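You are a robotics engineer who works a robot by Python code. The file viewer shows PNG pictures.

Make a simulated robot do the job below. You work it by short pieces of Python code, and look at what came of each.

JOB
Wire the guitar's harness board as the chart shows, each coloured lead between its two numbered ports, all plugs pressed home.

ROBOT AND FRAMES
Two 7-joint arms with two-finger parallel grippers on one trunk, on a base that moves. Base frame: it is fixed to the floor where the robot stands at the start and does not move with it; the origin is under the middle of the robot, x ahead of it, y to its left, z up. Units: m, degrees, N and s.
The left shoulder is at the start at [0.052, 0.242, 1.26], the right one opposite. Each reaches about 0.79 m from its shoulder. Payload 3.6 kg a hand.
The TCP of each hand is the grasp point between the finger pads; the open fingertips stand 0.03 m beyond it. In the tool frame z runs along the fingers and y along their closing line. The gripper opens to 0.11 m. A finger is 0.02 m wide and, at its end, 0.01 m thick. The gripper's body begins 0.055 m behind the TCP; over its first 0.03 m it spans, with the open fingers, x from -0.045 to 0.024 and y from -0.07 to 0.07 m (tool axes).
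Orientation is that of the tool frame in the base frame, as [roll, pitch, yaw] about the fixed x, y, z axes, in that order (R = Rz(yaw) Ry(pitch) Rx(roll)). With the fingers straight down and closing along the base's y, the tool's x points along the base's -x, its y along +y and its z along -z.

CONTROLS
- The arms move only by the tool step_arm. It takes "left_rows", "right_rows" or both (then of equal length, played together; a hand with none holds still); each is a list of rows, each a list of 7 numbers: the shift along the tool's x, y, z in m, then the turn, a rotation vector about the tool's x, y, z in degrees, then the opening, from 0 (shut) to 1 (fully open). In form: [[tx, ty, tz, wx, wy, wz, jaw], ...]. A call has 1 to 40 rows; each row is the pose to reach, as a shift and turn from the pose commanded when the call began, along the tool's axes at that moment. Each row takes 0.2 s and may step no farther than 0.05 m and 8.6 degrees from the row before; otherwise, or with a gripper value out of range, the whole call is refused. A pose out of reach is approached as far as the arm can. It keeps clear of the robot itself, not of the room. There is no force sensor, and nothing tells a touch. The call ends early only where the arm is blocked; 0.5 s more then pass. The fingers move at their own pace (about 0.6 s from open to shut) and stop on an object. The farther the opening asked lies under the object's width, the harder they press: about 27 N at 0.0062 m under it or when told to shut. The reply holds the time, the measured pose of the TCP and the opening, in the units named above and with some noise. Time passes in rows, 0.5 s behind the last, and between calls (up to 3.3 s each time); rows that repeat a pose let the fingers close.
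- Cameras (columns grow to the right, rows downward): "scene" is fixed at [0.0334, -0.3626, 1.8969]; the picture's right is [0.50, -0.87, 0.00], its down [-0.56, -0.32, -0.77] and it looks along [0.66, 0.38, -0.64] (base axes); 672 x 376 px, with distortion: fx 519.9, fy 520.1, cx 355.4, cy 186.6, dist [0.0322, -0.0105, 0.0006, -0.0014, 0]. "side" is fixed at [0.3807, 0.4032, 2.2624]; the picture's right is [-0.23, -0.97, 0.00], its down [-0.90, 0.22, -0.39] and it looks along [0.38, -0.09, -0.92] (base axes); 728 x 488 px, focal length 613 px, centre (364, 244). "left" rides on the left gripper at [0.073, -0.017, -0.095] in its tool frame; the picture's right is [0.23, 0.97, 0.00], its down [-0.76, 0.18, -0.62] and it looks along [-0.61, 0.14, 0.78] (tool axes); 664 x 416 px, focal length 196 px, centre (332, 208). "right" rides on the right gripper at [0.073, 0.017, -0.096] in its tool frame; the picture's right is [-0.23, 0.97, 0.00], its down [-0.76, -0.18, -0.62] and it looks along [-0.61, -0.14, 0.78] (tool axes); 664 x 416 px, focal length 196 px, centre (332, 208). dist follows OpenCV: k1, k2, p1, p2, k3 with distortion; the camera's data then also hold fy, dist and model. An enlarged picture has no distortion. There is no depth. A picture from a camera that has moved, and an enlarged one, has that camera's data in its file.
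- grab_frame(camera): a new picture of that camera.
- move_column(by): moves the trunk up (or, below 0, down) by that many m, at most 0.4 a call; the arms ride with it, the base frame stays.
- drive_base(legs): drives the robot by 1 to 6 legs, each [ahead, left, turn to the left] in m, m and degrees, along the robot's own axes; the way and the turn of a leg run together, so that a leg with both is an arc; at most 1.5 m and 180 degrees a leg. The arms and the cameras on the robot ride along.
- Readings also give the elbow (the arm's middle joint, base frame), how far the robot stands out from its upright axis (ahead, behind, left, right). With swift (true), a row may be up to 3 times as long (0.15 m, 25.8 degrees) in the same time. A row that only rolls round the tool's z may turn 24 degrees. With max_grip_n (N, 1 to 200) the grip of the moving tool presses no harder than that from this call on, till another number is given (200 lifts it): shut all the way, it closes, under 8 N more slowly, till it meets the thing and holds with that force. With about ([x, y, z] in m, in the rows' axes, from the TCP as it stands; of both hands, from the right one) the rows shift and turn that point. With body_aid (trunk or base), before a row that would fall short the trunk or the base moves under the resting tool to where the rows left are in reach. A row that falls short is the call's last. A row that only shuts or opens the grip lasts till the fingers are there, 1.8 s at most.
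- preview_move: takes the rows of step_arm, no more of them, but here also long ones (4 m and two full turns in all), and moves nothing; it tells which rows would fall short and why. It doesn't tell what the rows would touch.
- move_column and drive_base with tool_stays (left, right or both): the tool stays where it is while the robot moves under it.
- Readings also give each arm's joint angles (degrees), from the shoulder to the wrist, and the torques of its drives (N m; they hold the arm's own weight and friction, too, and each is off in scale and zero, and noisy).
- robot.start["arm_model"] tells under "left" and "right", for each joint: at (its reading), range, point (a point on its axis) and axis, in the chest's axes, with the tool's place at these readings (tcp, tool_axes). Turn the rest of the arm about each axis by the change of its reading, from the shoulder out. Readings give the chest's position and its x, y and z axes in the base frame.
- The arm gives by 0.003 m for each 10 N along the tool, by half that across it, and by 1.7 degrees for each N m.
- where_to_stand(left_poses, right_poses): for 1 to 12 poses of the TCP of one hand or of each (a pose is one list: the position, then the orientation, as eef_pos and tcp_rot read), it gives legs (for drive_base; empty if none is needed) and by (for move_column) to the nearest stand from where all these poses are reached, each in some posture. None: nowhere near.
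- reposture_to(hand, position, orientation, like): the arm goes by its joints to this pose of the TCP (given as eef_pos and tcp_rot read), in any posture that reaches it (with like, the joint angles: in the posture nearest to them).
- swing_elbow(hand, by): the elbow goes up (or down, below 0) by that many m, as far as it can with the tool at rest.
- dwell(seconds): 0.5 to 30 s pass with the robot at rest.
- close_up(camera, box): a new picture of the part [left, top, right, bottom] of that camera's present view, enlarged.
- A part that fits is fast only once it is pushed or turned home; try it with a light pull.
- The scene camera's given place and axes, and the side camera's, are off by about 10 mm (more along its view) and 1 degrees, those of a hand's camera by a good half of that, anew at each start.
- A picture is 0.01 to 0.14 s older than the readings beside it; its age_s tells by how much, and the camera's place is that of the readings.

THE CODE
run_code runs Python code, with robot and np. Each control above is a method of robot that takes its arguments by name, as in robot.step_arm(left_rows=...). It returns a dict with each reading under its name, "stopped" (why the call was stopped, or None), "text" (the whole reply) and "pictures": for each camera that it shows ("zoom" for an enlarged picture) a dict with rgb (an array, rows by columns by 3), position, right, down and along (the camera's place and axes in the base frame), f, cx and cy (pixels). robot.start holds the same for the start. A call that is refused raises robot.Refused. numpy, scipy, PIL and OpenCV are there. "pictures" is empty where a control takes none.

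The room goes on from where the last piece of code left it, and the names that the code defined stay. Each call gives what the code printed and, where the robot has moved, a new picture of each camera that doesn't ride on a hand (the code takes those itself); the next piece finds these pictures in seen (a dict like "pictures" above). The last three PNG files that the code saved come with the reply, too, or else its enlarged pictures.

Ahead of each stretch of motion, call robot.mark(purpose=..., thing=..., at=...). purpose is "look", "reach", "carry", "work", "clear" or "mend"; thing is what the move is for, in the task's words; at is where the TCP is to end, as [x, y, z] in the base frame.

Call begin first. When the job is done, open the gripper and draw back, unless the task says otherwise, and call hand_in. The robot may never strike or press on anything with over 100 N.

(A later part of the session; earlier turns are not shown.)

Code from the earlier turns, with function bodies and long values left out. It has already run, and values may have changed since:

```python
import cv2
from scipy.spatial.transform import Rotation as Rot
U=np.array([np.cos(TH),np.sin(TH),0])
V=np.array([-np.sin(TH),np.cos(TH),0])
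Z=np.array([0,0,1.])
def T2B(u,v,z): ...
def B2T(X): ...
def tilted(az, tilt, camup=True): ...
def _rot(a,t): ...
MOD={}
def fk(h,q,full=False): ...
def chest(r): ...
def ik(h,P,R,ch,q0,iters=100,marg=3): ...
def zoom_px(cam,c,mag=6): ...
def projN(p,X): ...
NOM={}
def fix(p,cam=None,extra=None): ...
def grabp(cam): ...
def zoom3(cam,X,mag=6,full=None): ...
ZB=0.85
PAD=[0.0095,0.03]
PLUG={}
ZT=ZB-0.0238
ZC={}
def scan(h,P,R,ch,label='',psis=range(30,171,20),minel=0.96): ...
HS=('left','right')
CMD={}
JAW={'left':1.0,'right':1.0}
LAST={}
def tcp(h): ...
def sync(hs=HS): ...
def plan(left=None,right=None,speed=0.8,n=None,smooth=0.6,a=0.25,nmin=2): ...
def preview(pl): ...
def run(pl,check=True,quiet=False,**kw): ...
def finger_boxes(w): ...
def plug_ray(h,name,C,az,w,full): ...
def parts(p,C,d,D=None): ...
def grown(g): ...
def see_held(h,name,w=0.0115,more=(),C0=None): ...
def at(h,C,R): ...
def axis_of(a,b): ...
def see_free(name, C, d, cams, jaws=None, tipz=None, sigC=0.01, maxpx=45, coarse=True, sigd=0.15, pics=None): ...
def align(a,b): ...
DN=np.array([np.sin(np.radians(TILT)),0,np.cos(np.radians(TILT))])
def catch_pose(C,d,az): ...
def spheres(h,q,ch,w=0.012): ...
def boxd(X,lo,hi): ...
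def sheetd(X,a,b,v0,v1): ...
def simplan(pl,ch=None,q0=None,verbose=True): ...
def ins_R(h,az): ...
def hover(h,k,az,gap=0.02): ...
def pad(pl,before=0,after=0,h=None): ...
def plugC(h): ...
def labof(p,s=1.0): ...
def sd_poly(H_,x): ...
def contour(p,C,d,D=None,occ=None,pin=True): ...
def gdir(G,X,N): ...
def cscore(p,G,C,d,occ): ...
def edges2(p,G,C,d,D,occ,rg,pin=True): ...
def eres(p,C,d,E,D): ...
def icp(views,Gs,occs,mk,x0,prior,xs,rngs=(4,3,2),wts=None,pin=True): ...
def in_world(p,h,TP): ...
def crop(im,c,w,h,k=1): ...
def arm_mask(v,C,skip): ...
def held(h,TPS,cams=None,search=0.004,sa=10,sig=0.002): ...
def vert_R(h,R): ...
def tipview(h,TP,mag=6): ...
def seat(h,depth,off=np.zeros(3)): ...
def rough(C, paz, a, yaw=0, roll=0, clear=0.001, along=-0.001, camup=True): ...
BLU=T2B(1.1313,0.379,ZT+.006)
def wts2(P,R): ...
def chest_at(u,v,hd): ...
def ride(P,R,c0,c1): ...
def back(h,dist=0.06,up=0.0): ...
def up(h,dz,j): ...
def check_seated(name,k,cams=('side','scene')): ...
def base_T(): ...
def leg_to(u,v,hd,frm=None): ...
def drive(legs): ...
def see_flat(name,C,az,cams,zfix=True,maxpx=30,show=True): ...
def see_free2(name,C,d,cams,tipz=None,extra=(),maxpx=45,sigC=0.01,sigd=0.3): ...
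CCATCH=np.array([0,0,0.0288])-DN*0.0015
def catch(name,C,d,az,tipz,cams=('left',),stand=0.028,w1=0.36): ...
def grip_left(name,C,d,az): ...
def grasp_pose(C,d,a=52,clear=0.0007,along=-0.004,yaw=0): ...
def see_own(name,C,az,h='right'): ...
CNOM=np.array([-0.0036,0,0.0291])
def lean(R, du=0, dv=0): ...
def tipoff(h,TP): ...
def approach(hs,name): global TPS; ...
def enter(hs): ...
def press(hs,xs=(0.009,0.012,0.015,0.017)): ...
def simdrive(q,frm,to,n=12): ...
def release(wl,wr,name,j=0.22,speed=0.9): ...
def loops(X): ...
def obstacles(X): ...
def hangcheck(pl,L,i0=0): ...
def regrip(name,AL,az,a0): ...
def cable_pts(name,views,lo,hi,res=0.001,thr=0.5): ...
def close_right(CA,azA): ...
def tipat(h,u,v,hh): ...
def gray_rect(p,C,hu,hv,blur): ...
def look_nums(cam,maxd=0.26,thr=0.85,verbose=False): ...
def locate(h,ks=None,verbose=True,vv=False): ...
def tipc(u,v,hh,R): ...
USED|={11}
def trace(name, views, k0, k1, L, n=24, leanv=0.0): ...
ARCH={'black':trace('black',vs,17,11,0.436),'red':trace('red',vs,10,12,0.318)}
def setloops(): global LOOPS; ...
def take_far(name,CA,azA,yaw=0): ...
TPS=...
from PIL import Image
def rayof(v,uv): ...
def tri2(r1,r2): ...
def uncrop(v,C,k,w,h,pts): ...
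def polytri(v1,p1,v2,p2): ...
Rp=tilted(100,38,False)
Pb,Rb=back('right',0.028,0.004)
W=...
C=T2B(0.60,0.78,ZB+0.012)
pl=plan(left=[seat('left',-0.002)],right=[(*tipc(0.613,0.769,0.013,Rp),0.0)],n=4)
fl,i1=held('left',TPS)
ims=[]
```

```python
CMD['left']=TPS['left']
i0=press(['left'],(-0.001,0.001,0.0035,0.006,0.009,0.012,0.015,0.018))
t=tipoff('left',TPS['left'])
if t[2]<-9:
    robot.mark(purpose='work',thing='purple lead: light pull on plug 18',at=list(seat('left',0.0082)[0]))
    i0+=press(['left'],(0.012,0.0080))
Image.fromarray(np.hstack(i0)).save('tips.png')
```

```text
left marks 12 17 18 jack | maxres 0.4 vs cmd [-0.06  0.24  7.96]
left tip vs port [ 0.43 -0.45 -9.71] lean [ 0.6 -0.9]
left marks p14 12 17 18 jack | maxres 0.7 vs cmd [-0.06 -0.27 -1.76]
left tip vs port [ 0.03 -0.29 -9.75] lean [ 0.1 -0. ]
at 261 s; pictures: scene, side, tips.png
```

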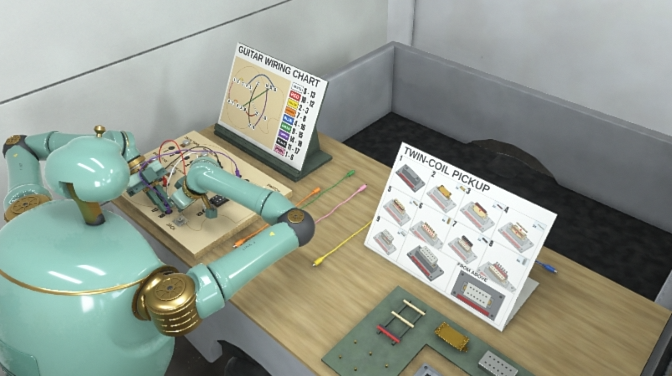

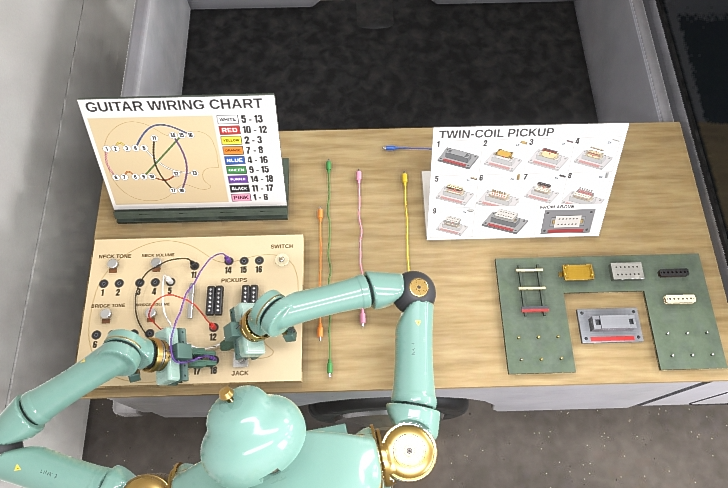

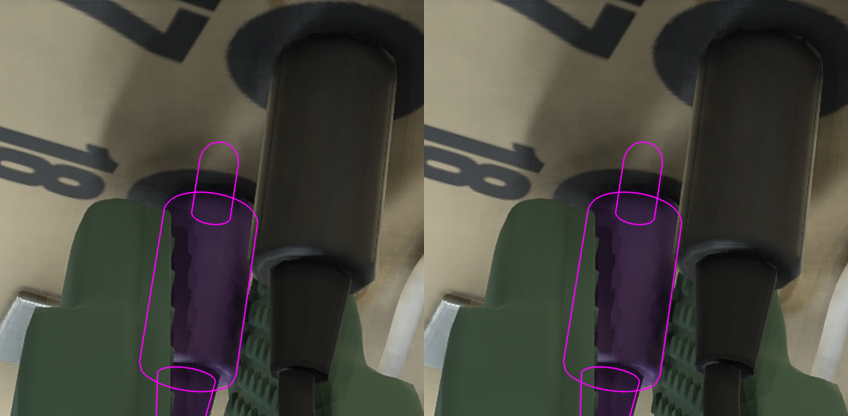

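```python
def boardviews(mag=3,C=None):
    C=T2B(0.71,0.89,0.97) if C is None else C;out=[]
    for cam in('side','scene'):
        f=fix(grabp(cam));out.append(fix(zoom_px(cam,projN(f,C),mag)))
    return out
for h in HS:print(h,MOD[h]['rng'].T)
ch=chest(LAST)
for h in HS:
    p,R,pts,axs=fk(h,np.array(LAST[h+'_joint angles']),True);S,E,W_=[ch[1]@pts[i]+ch[0] for i in(1,3,5)];P=ch[1]@p+ch[0]
    print(h,'S',np.round(B2T(S),3),np.linalg.norm(E-S),np.linalg.norm(W_-E),np.linalg.norm(P-W_))
print(BLU)
```

```text
left [[ -66.  -23. -147.    2. -164. -164. -172.]
 [ 170.  147.  147.  144.  164.  164.  172.]]
right [[ -66.  -23. -147.    2. -164. -164. -172.]
 [ 170.  147.  147.  144.  164.  164.  172.]]
left S [0.293 0.862 1.033] 0.3133530978113589 0.28951367000619677 0.1899711953156166
right S [0.371 0.385 1.033] 0.31331887626688726 0.28948573658703763 0.19005286482037828
[1.1856 0.1334 0.8832]
at 261 s; pictures: none, as the robot has not moved
```

```python
def boardviews(mag=3,C=None):
    C=T2B(0.71,0.89,0.97) if C is None else C
    return [fix(zoom3(c,C,mag)) for c in('side','scene')]
BV=boardviews(3.2,T2B(0.69,0.86,0.98))
Image.fromarray(cv2.resize(BV[0]['rgb'],None,fx=1.8,fy=1.8,interpolation=cv2.INTER_CUBIC)).save('a.png')
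Image.fromarray(cv2.resize(BV[1]['rgb'],None,fx=2,fy=2,interpolation=cv2.INTER_CUBIC)).save('b.png')
print(PLUG.keys())
A=trace('purple',BV,18,14,0.38)
```

```text
dict_keys([('orange', 'near'), ('orange', 'far'), ('green', 'near'), ('green', 'far'), ('purple', 'near'), ('purple', 'far'), ('pink', 'near'), ('pink', 'far'), ('white', 'near'), ('white', 'far'), ('yellow', 'near'), ('yellow', 'far')])
purple cost 350 [[0.58, 0.805, 0.964], [0.565, 0.836, 1.003], [0.575, 0.851, 1.034], [0.62, 0.846, 1.05], [0.689, 0.828, 1.043], [0.759, 0.808, 1.016], [0.806, 0.789, 0.978], [0.821, 0.776, 0.941]]
at 261 s; pictures: a.png, b.png
```

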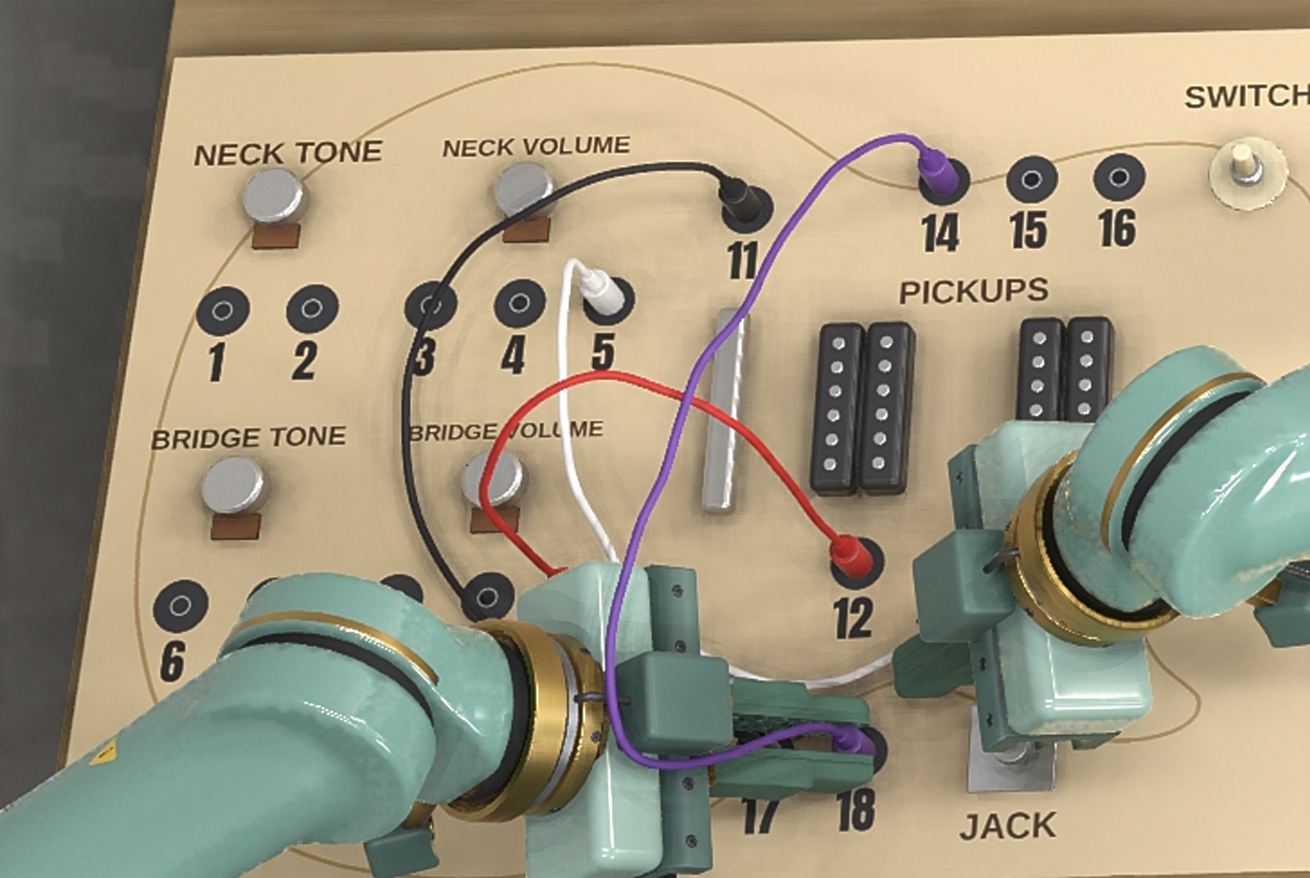

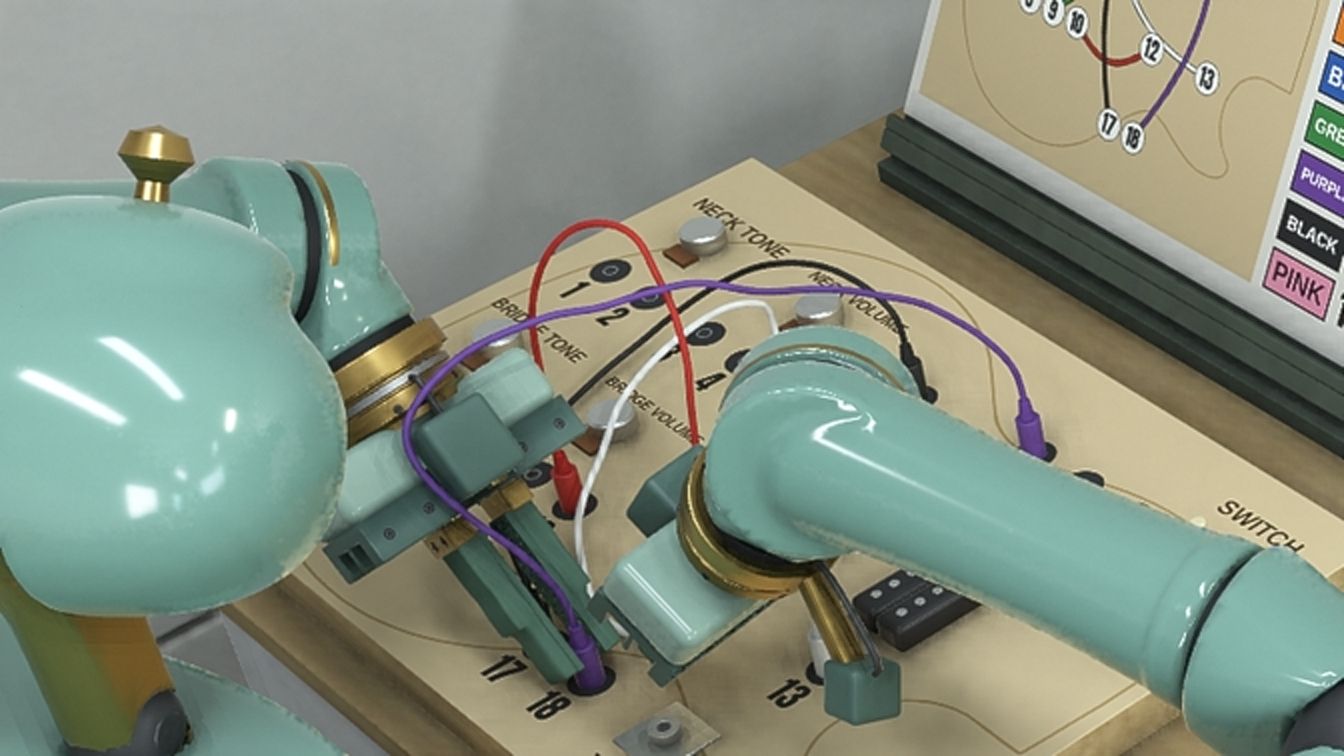

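```python
P,R=TPS['left']
p1=np.array([(800,730),(750,747),(700,763),(660,765),(630,750),(614,715),(611,660),(618,600),(632,545),(660,485),(685,400),(712,350),(745,305),(790,225),(850,157)])/1.8
p2=np.array([(575,625),(555,585),(520,552),(480,528),(440,497),(415,465),(407,435),(415,400),(440,368),(480,341),(540,320),(600,306),(650,291),(700,283),(760,290),(830,291),(900,297),(950,315),(1000,350),(1022,390)])/2
def polytri_mono(v1,p1,v2,p2):
    s=np.linspace(0,len(p2)-1,600);q=np.stack([np.interp(s,np.arange(len(p2)),p2[:,k]) for k in(0,1)],1);out=[]
    for a in p1:
        c=[tri2(rayof(v1,a),rayof(v2,b)) for b in q];e=np.array([x[1] for x in c]);k=[i for i in range(1,len(e)-1) if e[i]<e[i-1] and e[i]<=e[i+1] and e[i]<0.002];out.append([c[i][0] for i in k])
    return out
for o in polytri_mono(BV[0],p1,BV[1],p2):print([(np.round(B2T(x),3).tolist(),np.round(R.T@(x-P)*1000).tolist()) for x in o])
for nm,a,b in [('top rear near',(622,745),(421,430)),('top rear far',(625,657),(478,394)),('top front near',(727,747),(463,463)),('top front far',(728,657),(514,424))]:
    x,e=tri2(rayof(BV[0],np.array(a)/1.8),rayof(BV[1],np.array(b)/2));print(nm,np.round(R.T@(x-P)*1000),round(e*1000,1))
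C=T2B(0.58,0.85,1.03);ims=[]
for cam in ('side','scene'):
    v=fix(zoom3(cam,C));im=cv2.resize(v['rgb'],None,fx=2,fy=2,interpolation=cv2.INTER_CUBIC);ims.append(crop(im,projN(v,C)*2,700,700))
Image.fromarray(np.hstack(ims)).save('a.png')
```

```text
[([0.582, 0.802, 0.964], [-26.0, -3.0, -16.0]), ([0.551, 0.765, 1.107], [-141.0, -39.0, -107.0])]
[([0.572, 0.815, 0.984], [-28.0, -11.0, -40.0]), ([0.55, 0.787, 1.086], [-111.0, -37.0, -104.0])]
[([0.564, 0.828, 0.999], [-27.0, -18.0, -61.0]), ([0.551, 0.812, 1.056], [-74.0, -32.0, -96.0])]
[([0.56, 0.838, 1.014], [-28.0, -20.0, -79.0]), ([0.558, 0.834, 1.024], [-36.0, -23.0, -85.0])]
[([0.573, 0.859, 0.981], [8.0, -4.0, -65.0]), ([0.562, 0.844, 1.03], [-33.0, -17.0, -95.0])]
[([0.596, 0.88, 0.935], [51.0, 22.0, -41.0]), ([0.572, 0.847, 1.042], [-40.0, -7.0, -105.0])]
[([0.589, 0.847, 1.051], [-47.0, 10.0, -110.0])]
[([0.61, 0.845, 1.054], [-52.0, 30.0, -110.0])]
[([0.629, 0.843, 1.053], [-56.0, 49.0, -106.0])]
[([0.651, 0.835, 1.051], [-63.0, 70.0, -98.0])]
[([0.684, 0.83, 1.047], [-67.0, 102.0, -88.0])]
[([0.704, 0.824, 1.042], [-72.0, 120.0, -78.0])]
[([0.725, 0.816, 1.031], [-73.0, 140.0, -64.0])]
[([0.761, 0.807, 1.014], [-74.0, 175.0, -41.0])]
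[([0.798, 0.792, 0.99], [-73.0, 209.0, -10.0])]
top rear near [-29. -11. -93.] 4.7
top rear far [-32.  18. -93.] 2.9
top front near [-59. -19. -72.] 5.0
top front far [-64.  10. -74.] 0.8
at 261 s; pictures: a.png
```

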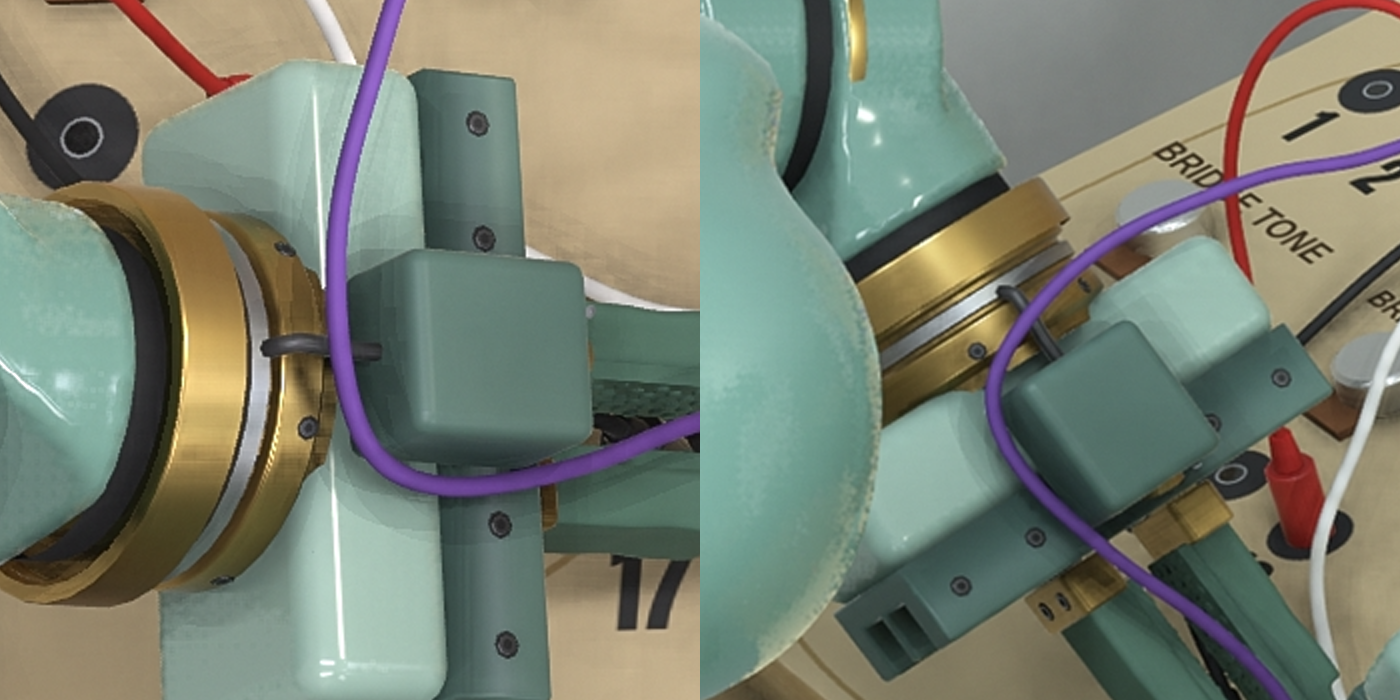

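```python
print({k:v for k,v in LAST.items() if k not in('text','pictures') and 'joint' not in k and 'torq' not in k})
print('purple L',np.linalg.norm(PLUG['purple','far'][:3]-PLUG['purple','near'][:3]))
print(CNOM,CCATCH,DN)
CB_,azB_,ims=see_flat('blue',BLU,np.radians(90),['side','scene'])
Image.fromarray(np.hstack(ims)).save('a.png')
C=T2B(1.08,0.33,ZT);ims=[]
for cam in ('side','scene'):
    v=fix(zoom3(cam,C,4));ims.append(v['rgb'][:376])
Image.fromarray(np.hstack(ims)).save('b.png')
```

```text
{'stopped': None, 'time': 260.8, 'left_eef_pos': [0.7403, 0.6723, 0.9361], 'left_tcp_rot': [179.9, 39.2, 85.9], 'left_width': 0.0108, 'left_elbow': [0.6233, 1.0546, 1.0433], 'right_eef_pos': [0.7584, 0.6072, 0.94], 'right_tcp_rot': [179.9, 38.0, -92.2], 'right_width': 0.0003, 'right_elbow': [0.7415, 0.2031, 1.0454], 'trunk travel left (down, up)': [-0.154, 0.609], 'robot x, y, heading': [0.3266, 0.5482, -2.8], 'stands out': [0.502, 0.323, 0.583, 0.379], 'chest position': [0.4368, 0.5408, 1.0386], 'chest axes': [[0.9493, -0.0475, -0.3107], [0.05, 0.9987, 0.0002], [0.3103, -0.0157, 0.9505]], 'cut short': 'leg 1'}
purple L 0.48513046246734326
[-0.0036  0.      0.0291] [-0.0009  0.      0.0276] [0.6157 0.     0.788 ]
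blue flat [1.1299 0.3805 0.8841] az,el [89. -0.] [104, 0] 0.22
at 261 s; pictures: a.png, b.png
```

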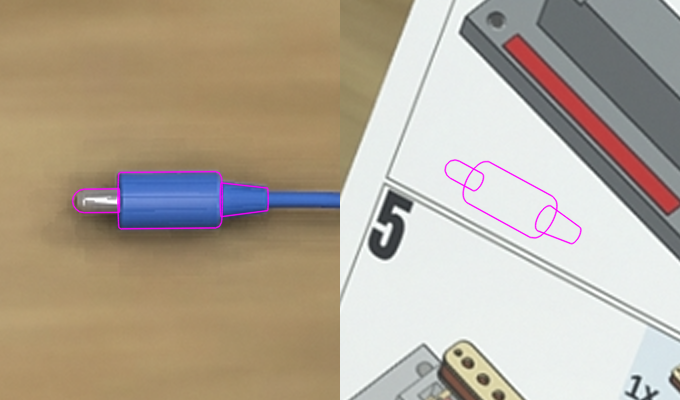

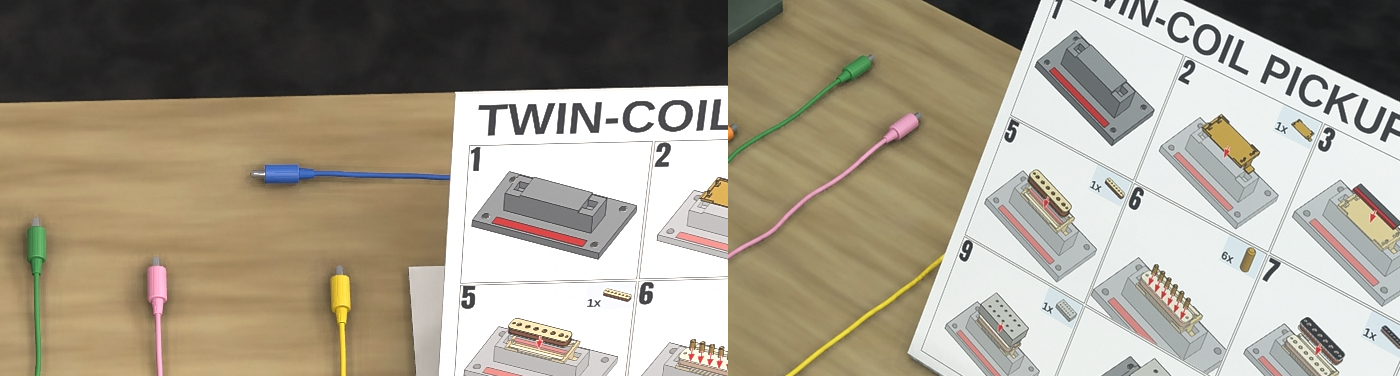

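```python
BLU=CB_.copy()
print(robot.start['stands out'],ZC['right']['D'][[0,-1]])
def eul(R):return list(np.degrees(Rot.from_matrix(R).as_euler('xyz')))
for a,yaw,roll in [(-30,35,10),(-35,30,10),(-38,35,8),(-38,30,10)]:
    P,R=rough(BLU,89,a,yaw,roll);Wr=B2T(P-R[:,2]*0.19);cam=B2T(P+R@NOM['right'][0])
    print((a,yaw,roll),'wrist',np.round(Wr,3),'cam',np.round(cam,3),[ (hd,round(float(np.linalg.norm(Wr-np.array([0.208+0.129*np.cos(np.radians(hd))+0.2436*np.sin(np.radians(hd)),0.60+0.129*np.sin(np.radians(hd))-0.2436*np.cos(np.radians(hd)),1.033]))),3)) for hd in(25,30,35,40,45)])
P,R=rough(BLU,89,-35,33,10)
print(robot.where_to_stand(right_poses=[list(P)+eul(R)])['text'])
scan('right',P,R,chest_at(0.208,0.60,37),'pick')
```

```text
[0.416, 0.27, 0.545, 0.401] [0.6028 0.2142]
(-30, 35, 10) wrist [1.041 0.452 1.073] cam [1.063 0.486 0.96 ] [(25, 0.615), (30, 0.601), (35, 0.59), (40, 0.581), (45, 0.575)]
(-35, 30, 10) wrist [1.042 0.474 1.064] cam [1.072 0.497 0.95 ] [(25, 0.616), (30, 0.601), (35, 0.589), (40, 0.58), (45, 0.573)]
(-38, 35, 8) wrist [1.035 0.478 1.058] cam [1.063 0.496 0.942] [(25, 0.609), (30, 0.594), (35, 0.582), (40, 0.572), (45, 0.565)]
(-38, 30, 10) wrist [1.038 0.483 1.058] cam [1.071 0.501 0.943] [(25, 0.613), (30, 0.598), (35, 0.586), (40, 0.576), (45, 0.569)]
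legs: [[0.0, -0.075, 0.0], [0.0, 0.0, 30.0]]
by: -0.1
pick
    1  30:84,47,-13,44,148,109,-149 90:113,60,-93,44,-150,93,-122 110:126,57,-123,44,-128,83,-115
    -1  30:84,47,-13,44,39,-109,101 50:89,53,-35,44,56,-106,107 70:99,58,-62,44,71,-101,111 90:113,60,-93,44,85,-93,113 110:126,57,-123,44,99,-83,112
at 261 s; pictures: scene, side
```

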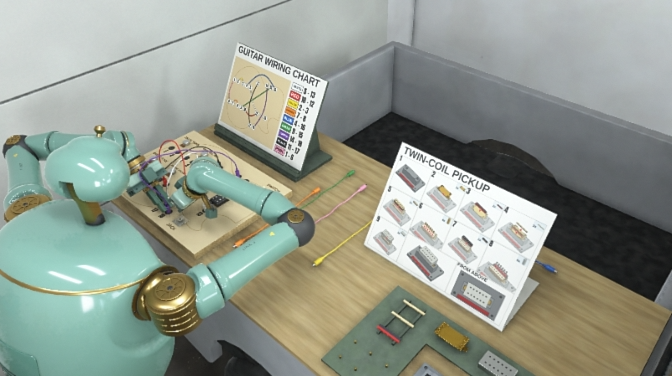

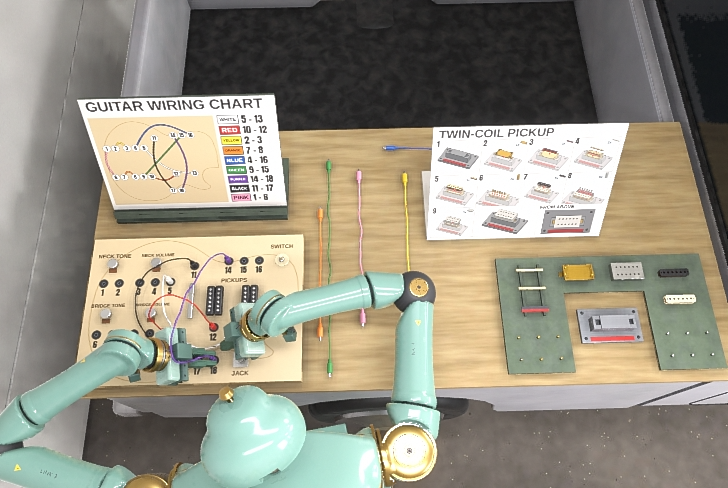

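```python
def rollz(R,deg):return R@_rot(np.array([0,0,1.]),np.radians(deg))
PL,RL=CMD['left']
WL1=[(PL+Z*0.012+V*0.008,rollz(RL,-8),0.32),(PL+Z*0.022+V*0.024,rollz(RL,-32),0.32)]
WR1=[(*tipc(0.592,0.755,0.035,Rp),0.0),(T2B(0.60,0.70,1.03),tilted(98,33,False),0.05),(T2B(0.76,0.58,1.06),tilted(-65,5,True),0.2),(T2B(0.92,0.50,1.03),tilted(-58,45,True),0.36)]
pl=plan(left=WL1);q1,b=simplan(pl);print(preview(pl))
pl=plan(right=WR1);q2,b=simplan(pl);print(preview(pl))
print('box dir',np.round(B2T(-WL1[-1][1][:,0]),2))
save=dict(CMD);sj=dict(JAW)
CMD['left']=WL1[-1][:2]
for end in [(T2B(0.585,0.89,1.14),tilted(-58,52,False)),(T2B(0.575,0.93,1.12),tilted(-55,45,False))]:
    pl=plan(left=[(WL1[-1][0]+V*0.035+Z*0.035,rollz(tilted(-72,40,False),-25)),end]);simplan(pl,q0=q1)
# fetch at the turned stand
ch2=chest_at(0.207,0.60,41);CMD['right']=WR1[-1][:2]
q=np.array(q2['right_joint angles'])
for hd in np.linspace(9.3,41,9):q,e,el=ik('right',*CMD['right'],chest_at(0.207,0.60,hd),q,marg=1)
print(np.round(q),e,np.round(B2T(el),2))
def rev_pose(C,paz,yaw=30,a=52,clear=0.0007):
    R=tilted(paz+yaw-180,a,True);apex=np.r_[C[:2],ZT+clear]
    return apex-R@np.array([-0.0097,0,PAD[1]]),R
Pg,Rg=rev_pose(BLU,89)
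def tipp(u,v,z,R):return T2B(u,v,z)-R[:,2]*PAD[1],R
WF=[(Pg+Z*0.03,Rg,0.36),(Pg,Rg,0.36),tipp(1.115,0.42,0.98,tilted(-55,55)),tipp(1.085,0.47,1.15,tilted(-45,62)),tipp(1.05,0.50,1.31,tilted(-25,70)),tipp(0.88,0.42,1.26,tilted(0,62)),tipp(0.70,0.39,1.07,tilted(25,55)),tipp(0.60,0.375,0.895,tilted(45,50))]
pl=plan(right=WF);q0=dict(LAST);q0['right_joint angles']=q;q0['left_joint angles']=np.array([100,60,-70,120,140,-70,0.]);simplan(pl,ch2,q0)
CMD.update(save);JAW.update(sj)
```

```text
rows 7 {'l-loops': (-0.026, 'finger', 2), 'arms': (0.011, 'finger', 'finger', 1)}
   left [119  71 -86 132 144 -76  21] err 0.0002 margin (10, 4) elbow [0.37 1.16 1.06]
every row is in reach
rows 20 {'r-loops': (0.044, 'finger', 0), 'arms': (0.014, 'finger', 'finger', 0)}
   right [ 124   13  -93   61  121 -150  -15] err 0.0001 margin (3, 5) elbow [0.67 0.39 1.12]
every row is in reach
box dir [ 0.62 -0.58  0.53]
rows 7 {'l-loops': (-0.017, 'finger', 0), 'arms': (0.042, 'finger', 'finger', 0)}
   left [135  77 -71 121 157 -86  15] err 0.0001 margin (7, 5) elbow [0.33 1.17 1.09]
rows 7 {'l-loops': (-0.017, 'finger', 0), 'arms': (0.042, 'finger', 'finger', 0)}
   left [136  80 -73 120 160 -97  18] err 0.0001 margin (4, 5) elbow [0.31 1.17 1.08]
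[ 164.   68. -136.  104.  144. -163.    9.] 6.771037071248514e-06 [0.72 0.36 1.14]
rows 46 {'r arm-table': (-0.007, 'upper', 35), 'r-chart': (0.021, 'wrist', 14), 'r-tray': (0.025, 'upper', 34)}
   right [ 141  146  -62  143  163 -131 -136] err 0.1276 margin (1, 1) elbow [0.44 0.22 0.91]
at 261 s; pictures: scene, side
```

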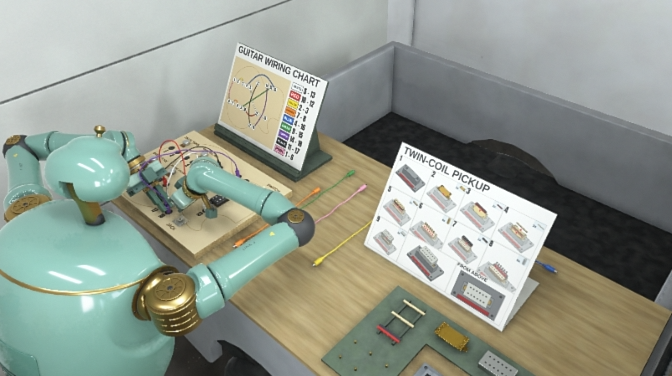

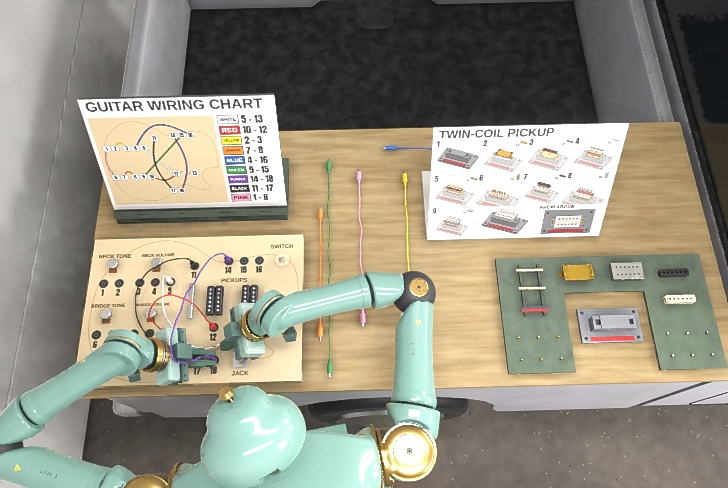

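```python
ch1=chest(LAST)
scan('right',Pg,Rg,ch2,'pick')
for nm,ch in(('turned',ch2),('orig',ch1),('back',chest_at(0.17,0.61,9.3))):
    for (u,v,az,t) in[(0.60,0.38,45,50),(0.60,0.38,80,50),(0.62,0.36,60,45),(0.60,0.40,0,25),(0.60,0.42,-50,45)]:
        scan('right',*tipp(u,v,0.89,tilted(az,t)),ch,'%s %s'%(nm,(u,v,az,t)),psis=range(50,171,30),minel=0.97)
```

```text
pick
    1  30:81,45,-11,40,128,106,32 50:85,52,-33,40,146,108,39 110:117,57,-117,40,-153,95,63 130:126,52,-143,40,-131,86,70
    -1  30:81,45,-11,40,16,-106,-78 50:85,52,-33,40,35,-108,-71 70:93,56,-59,40,53,-106,-64 90:105,58,-88,40,69,-101,-60 110:117,57,-117,40,84,-95,-58 130:126,52,-143,40,98,-86,-59
turned (0.6, 0.38, 45, 50)
    1 
    -1 
turned (0.6, 0.38, 80, 50)
    1  80:-62,7,92,129,-80,108,-112
    -1 
turned (0.62, 0.36, 60, 45)
    1 
    -1 
turned (0.6, 0.4, 0, 25)
    1 
    -1 
turned (0.6, 0.42, -50, 45)
    1 
    -1 
orig (0.6, 0.38, 45, 50)
    1 
    -1 
orig (0.6, 0.38, 80, 50)
    1  80:-50,64,74,139,-77,76,-72
    -1  80:-50,64,74,139,145,-76,150
orig (0.62, 0.36, 60, 45)
    1 
    -1 
orig (0.6, 0.4, 0, 25)
    1 
    -1 
orig (0.6, 0.42, -50, 45)
    1 
    -1 
back (0.6, 0.38, 45, 50)
    1 
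    -1 
back (0.6, 0.38, 80, 50)
    1  80:-45,68,68,133,-78,77,-74
    -1  80:-45,68,68,133,145,-77,149
back (0.62, 0.36, 60, 45)
    1  80:-52,65,77,139,-90,69,-47
    -1 
back (0.6, 0.4, 0, 25)
    1 
    -1 
back (0.6, 0.42, -50, 45)
    1 
    -1
at 261 s; pictures: none, as the robot has not moved
```

```python
ch3=chest_at(0.195,0.70,9)
for nm,ch in(('left',ch3),('turned',chest_at(0.207,0.66,41))):
    for (u,v,az,t) in[(0.60,0.33,60,48),(0.62,0.30,45,48),(0.66,0.26,30,48),(0.70,0.22,20,48),(0.62,0.36,80,45),(0.63,0.34,30,30),(0.66,0.30,10,30)]:
        scan('right',*tipp(u,v,0.89,tilted(az,t)),ch,'%s %s'%(nm,(u,v,az,t)),psis=range(50,171,30),minel=0.96)
```

```text
left (0.6, 0.33, 60, 48)
    1  80:-58,49,85,124,-78,86,-84
    -1  80:-58,49,85,124,151,-86,145
left (0.62, 0.3, 45, 48)
    1  80:-59,46,86,125,-81,76,-70
    -1  80:-59,46,86,125,142,-76,152
left (0.66, 0.26, 30, 48)
    1  80:-59,49,85,122,-87,67,-52
    -1  80:-59,49,85,122,129,-67,164
left (0.7, 0.22, 20, 48)
    1  80:-57,55,83,116,-94,62,-40
    -1 
left (0.62, 0.36, 80, 45)
    1  80:-54,64,81,118,-81,97,-97
    -1  80:-54,64,81,118,157,-97,142
left (0.63, 0.34, 30, 30)
    1  80:-62,58,95,139,-106,85,-27
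    -1  80:-62,58,95,139,123,-85,-158
left (0.66, 0.3, 10, 30)
    1  80:-62,61,93,136,-118,87,-7
    -1  80:-62,61,93,136,112,-87,-136
turned (0.6, 0.33, 60, 48)
    1 
    -1 
turned (0.62, 0.3, 45, 48)
    1 
    -1 
turned (0.66, 0.26, 30, 48)
    1 
    -1 
turned (0.7, 0.22, 20, 48)
    1 
    -1 
turned (0.62, 0.36, 80, 45)
    1 
    -1 
turned (0.63, 0.34, 30, 30)
    1 
    -1 
turned (0.66, 0.3, 10, 30)
    1 
    -1
at 261 s; pictures: none, as the robot has not moved
```

```python
def simseq(W,ch,q,h='right',label='',other=None,speed=0.9):
    pl=plan(**{h:W},speed=speed);q0=dict(LAST);q0.update(q);print(label,end=' ');qq,b=simplan(pl,ch,q0);CMD[h]=W[-1][:2];return qq
def staydrive(q,frm,to,h='right'):
    x=np.array(q[h+'_joint angles'],float)
    for s in np.linspace(0,1,12):x,e,el=ik(h,*CMD[h],chest_at(*(np.array(frm)*(1-s)+np.array(to)*s)),x,marg=1)
    print('stay',np.round(x),round(e,4),np.round(B2T(el),2));q=dict(q);q[h+'_joint angles']=x;return q
save=dict(CMD);sj=dict(JAW)
b0=base_T();b1=(0.205,0.58,41);b2=(0.20,0.63,9)
q={'left_joint angles':np.array([135,77,-71,121,157,-86,15.]),'right_joint angles':LAST['right_joint angles']}
WR1=[(*tipc(0.592,0.755,0.035,Rp),0.0),(T2B(0.60,0.70,1.03),tilted(95,35,False),0.05),(T2B(0.76,0.60,1.06),tilted(55,33,False),0.2),(T2B(0.93,0.50,1.03),tilted(5,32,False),0.34)]
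q=simseq(WR1,ch1,q,label='retreat');q=staydrive(q,b0,b1);ch2=chest_at(*b1)
Pg,Rg=rough(BLU,89,-30,32,8)
q=simseq([(Pg+Z*0.03,Rg,0.34),(Pg,Rg,0.34)],ch2,q,label='pick')
def ro(az,t,r):return rollz(tilted(az,t,False),r)
q=simseq([tipp(1.12,0.41,0.98,ro(-50,35,0)),tipp(1.11,0.44,1.15,ro(-30,52,-15)),tipp(1.09,0.44,1.31,ro(-8,75,-45))],ch2,q,label='lift')
q=simseq([tipp(0.99,0.41,1.35,ro(0,75,-110)),tipp(0.86,0.41,1.37,ro(5,75,-180))],ch2,q,label='drag')
q=staydrive(q,b1,b2);ch3=chest_at(*b2)
q=simseq([tipp(0.64,0.42,1.375,tilted(35,80))],ch3,q,label='hang')
qh=q;ph=CMD['right']
for (u,v,az,t) in[(0.90,0.41,-20,0),(0.86,0.42,-35,-15),(0.88,0.42,-30,-10)]:
    CMD['right']=ph
    q=simseq([tipp(0.80,0.42,1.22,tilted(5,45)),tipp(u,v,1.0,tilted(az,t+12)),tipp(u,v,0.888,tilted(az,t))],ch3,qh,label='lay')
    q=simseq([tipp(u,v,0.888,tilted(az,52))],ch3,q,label='regrip')
CMD.update(save);JAW.update(sj)
```

```text
retreat rows 19 {'r-loops': (0.045, 'finger', 0)}
   right [133  34 -99  80 112 -92  78] err 0.0001 margin (23, 4) elbow [0.64 0.28 1.14]
stay [ 151.   88. -105.  109.  116. -121.   93.] 0.0 [0.69 0.27 1.06]
pick rows 12 {'r-poster': (0.085, 'body', 6)}
   right [ 123   60 -115   37  102  -89  108] err 0.0002 margin (19, 1) elbow [0.77 0.41 1.07]
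lift rows 18 {'r-chart': (0.077, 'wrist', 4), 'r-poster': (0.094, 'fore', 0)}
   right [ 167   64 -109   67   74  -89   19] err 0.0002 margin (3, 1) elbow [0.71 0.34 1.17]
drag rows 24 {}
   right [ 169   71  -68   97  118 -153  -91] err 0.0002 margin (1, 1) elbow [0.69 0.3  1.15]
stay [ 144.   45.  -60.   85.   96. -110. -110.] 0.0 [0.58 0.24 1.19]
hang rows 7 {}
   right [ 152   63  -46  107  135 -110 -111] err 0.0002 margin (18, 1) elbow [0.51 0.16 1.16]
lay rows 19 {'r-poster': (0.042, 'cam', 17)}
   right [ 116   41  -90   66  134 -119  -85] err 0.0001 margin (18, 1) elbow [0.65 0.27 1.07]
regrip rows 9 {'r arm-table': (0.08, 'wrist', 8), 'r-poster': (0.042, 'cam', 0), 'r-tray': (0.09, 'upper', 8)}
   right [ 111   54  -96  115   71 -105  -54] err 0.0001 margin (29, 4) elbow [0.61 0.21 1.04]
lay rows 22 {'r-poster': (0.017, 'cam', 21)}
   right [ 119   42  -99   64  154 -123  -71] err 0.0001 margin (8, 5) elbow [0.64 0.27 1.08]
regrip rows 12 {'r arm-table': (0.08, 'wrist', 11), 'r arm-board': (0.079, 'wrist', 11), 'r-poster': (0.017, 'cam', 0)}
   right [ 125   44 -114  117   90 -121  -22] err 0.0 margin (11, 5) elbow [0.63 0.25 1.1 ]
lay rows 21 {'r-poster': (0.03, 'cam', 18)}
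   right [ 118   39  -96   61  148 -123  -76] err 0.0001 margin (15, 5) elbow [0.65 0.28 1.08]
regrip rows 11 {'r arm-table': (0.08, 'wrist', 10), 'r arm-board': (0.087, 'wrist', 10), 'r-poster': (0.031, 'cam', 0)}
   right [ 120   47 -108  115   83 -116  -33] err 0.0001 margin (17, 5) elbow [0.63 0.24 1.08]
at 261 s; pictures: none, as the robot has not moved
```

```python
USED|={14,18}
JAW['left']=0.32;CMD['left']=(CMD['left'][0]-Z*0.001,CMD['left'][1])
pl=plan(left=WL1,n=8);pr=plan(right=WR1,speed=0.95);nR=len(pr['right'])
pl['left']=[(*CMD['left'],0.32)]*2+pl['left'];CMD['left']=(CMD['left'][0]+Z*0.001,CMD['left'][1])
pl['left']=pad(pl['left'],after=nR-len(pl['left']),h='left');pl['right']=pr['right'];simplan(pl)
robot.mark(purpose='clear',thing='purple lead',at=list(WR1[-1][0]))
r=run(pl)
BV=boardviews(3.2,T2B(0.69,0.86,0.98))
Image.fromarray(cv2.resize(BV[0]['rgb'],None,fx=1.8,fy=1.8,interpolation=cv2.INTER_CUBIC)).save('a.png')
Image.fromarray(cv2.resize(BV[1]['rgb'],None,fx=2,fy=2,interpolation=cv2.INTER_CUBIC)).save('b.png')
```

```text
rows 18 {'l-loops': (-0.027, 'finger', 5), 'r-loops': (0.045, 'finger', 0), 'arms': (0.002, 'finger', 'finger', 0)}
   left [119  71 -86 132 144 -76  21] err 0.0002 margin (10, 4) elbow [0.37 1.16 1.06]
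   right [133  34 -99  80 112 -92  78] err 0.0002 margin (23, 4) elbow [0.64 0.28 1.14]
   plug distance [0.03 0.04 0.06 0.09 0.13 0.16 0.19 0.23 0.27 0.3  0.33 0.37 0.4  0.43
 0.46 0.48 0.48 0.49]
left [0.5837 0.8376 0.9578] (np.float64(-82.1), np.float64(39.0)) w 0.0355 dev [-0.3  0.7 -1.4] mm 0.18 deg q [118  71 -85 132 143 -76  21] el [0.37 1.17 1.06]
right [0.9304 0.5006 1.0308] (np.float64(4.7), np.float64(31.9)) w 0.0368 dev [0.4 0.6 0.8] mm 0.37 deg q [132  34 -98  81 112 -93  79] el [0.64 0.27 1.14]
at 265 s; pictures: scene, side, a.png, b.png
```

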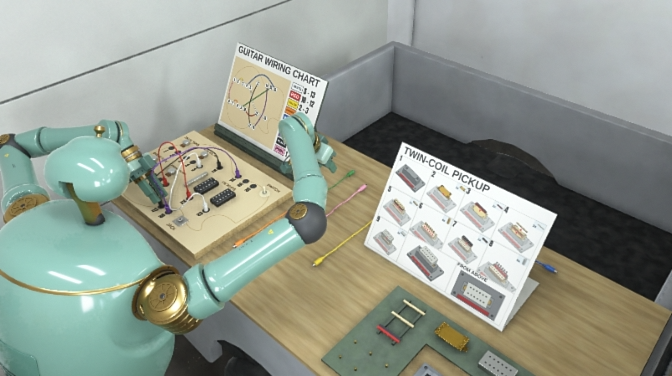

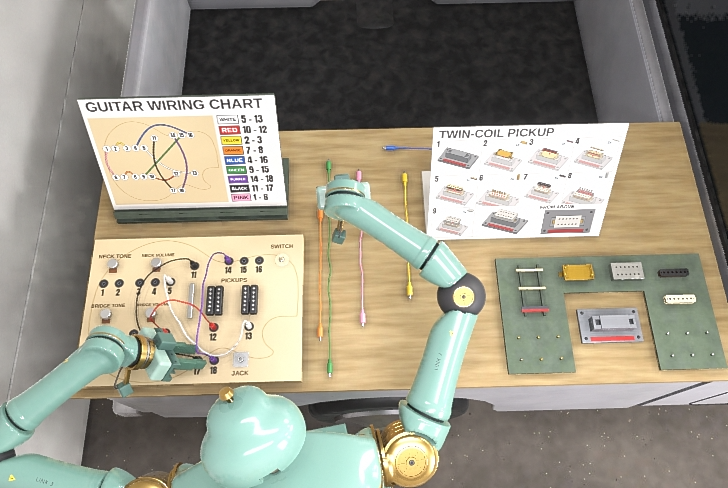

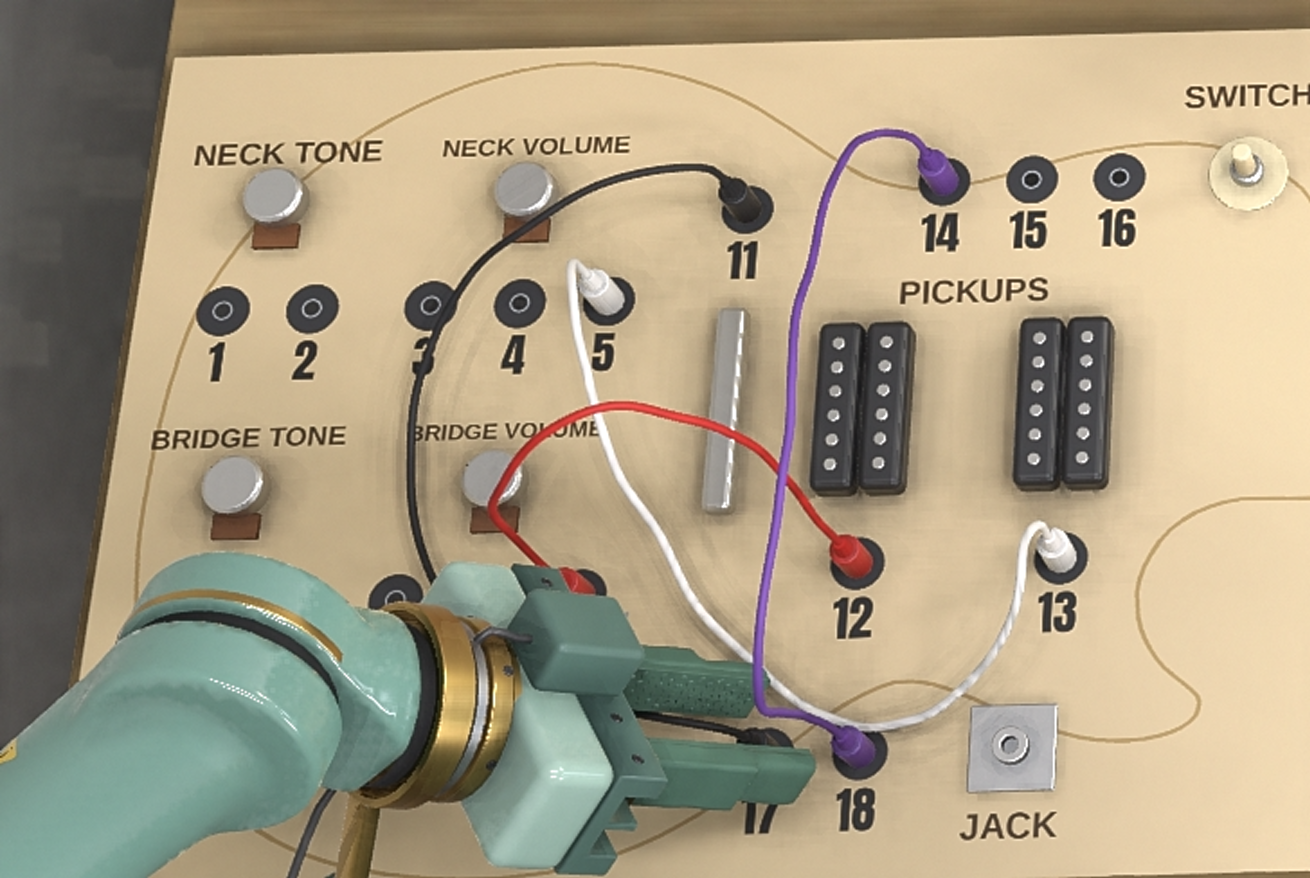

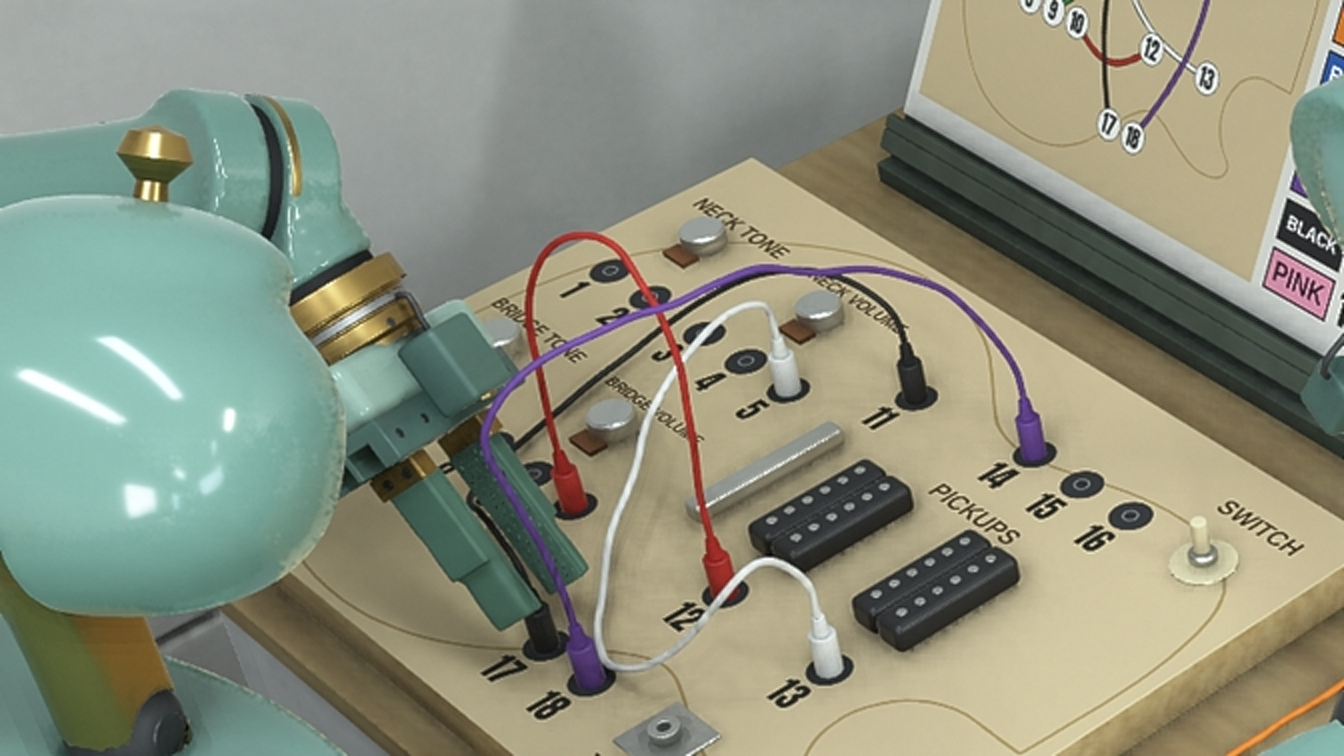

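```python
W=[(CMD['left'][0]+V*0.03+Z*0.05-U*0.006,rollz(tilted(-76,40,False),-25),0.32),(T2B(0.58,0.885,1.14),tilted(-60,50,False),0.36)]
pl=plan(left=W,speed=0.9);simplan(pl)
robot.mark(purpose='clear',thing='purple lead',at=list(W[-1][0]))
r=run(pl);sync()
ims=check_seated('purple',14)+check_seated('purple',18)+check_seated('black',17)
Image.fromarray(np.hstack(ims)).save('a.png')
BV=boardviews(3.2,T2B(0.69,0.86,0.98))
Image.fromarray(cv2.resize(BV[0]['rgb'],None,fx=1.5,fy=1.5,interpolation=cv2.INTER_CUBIC)).save('b.png')
ARCH['purple']=trace('purple',BV,18,14,0.443)
print({k:round(float(np.linalg.norm(np.diff(a,axis=0),axis=1).sum()),3) for k,a in ARCH.items()})
```

```text
rows 6 {'l-loops': (-0.028, 'finger', 0)}
   left [135  75 -70 121 159 -88  16] err 0.0 margin (5, 5) elbow [0.33 1.17 1.09]
left [0.5789 0.8862 1.14  ] (np.float64(-60.3), np.float64(49.8)) w 0.0394 dev [-1.1  1.2  0. ] mm 0.33 deg q [136  75 -72 121 160 -89  15] el [0.33 1.17 1.09]
purple 14 proud mm 0.26 lean [ 0.2 -0.9] [68, 74] 0.32
purple 18 proud mm 0.18 lean [0.7 0.1] [80, 73] 0.18
black 17 proud mm 0.13 lean [0.1 0.2] [77, 73] 0.39
purple cost 13 [[0.581, 0.796, 0.993], [0.575, 0.796, 1.044], [0.598, 0.791, 1.068], [0.651, 0.787, 1.074], [0.716, 0.788, 1.059], [0.774, 0.79, 1.027], [0.809, 0.785, 0.985], [0.821, 0.776, 0.943]]
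{'black': 0.436, 'red': 0.318, 'purple': 0.443}
at 266 s; pictures: scene, side, a.png, b.png
```

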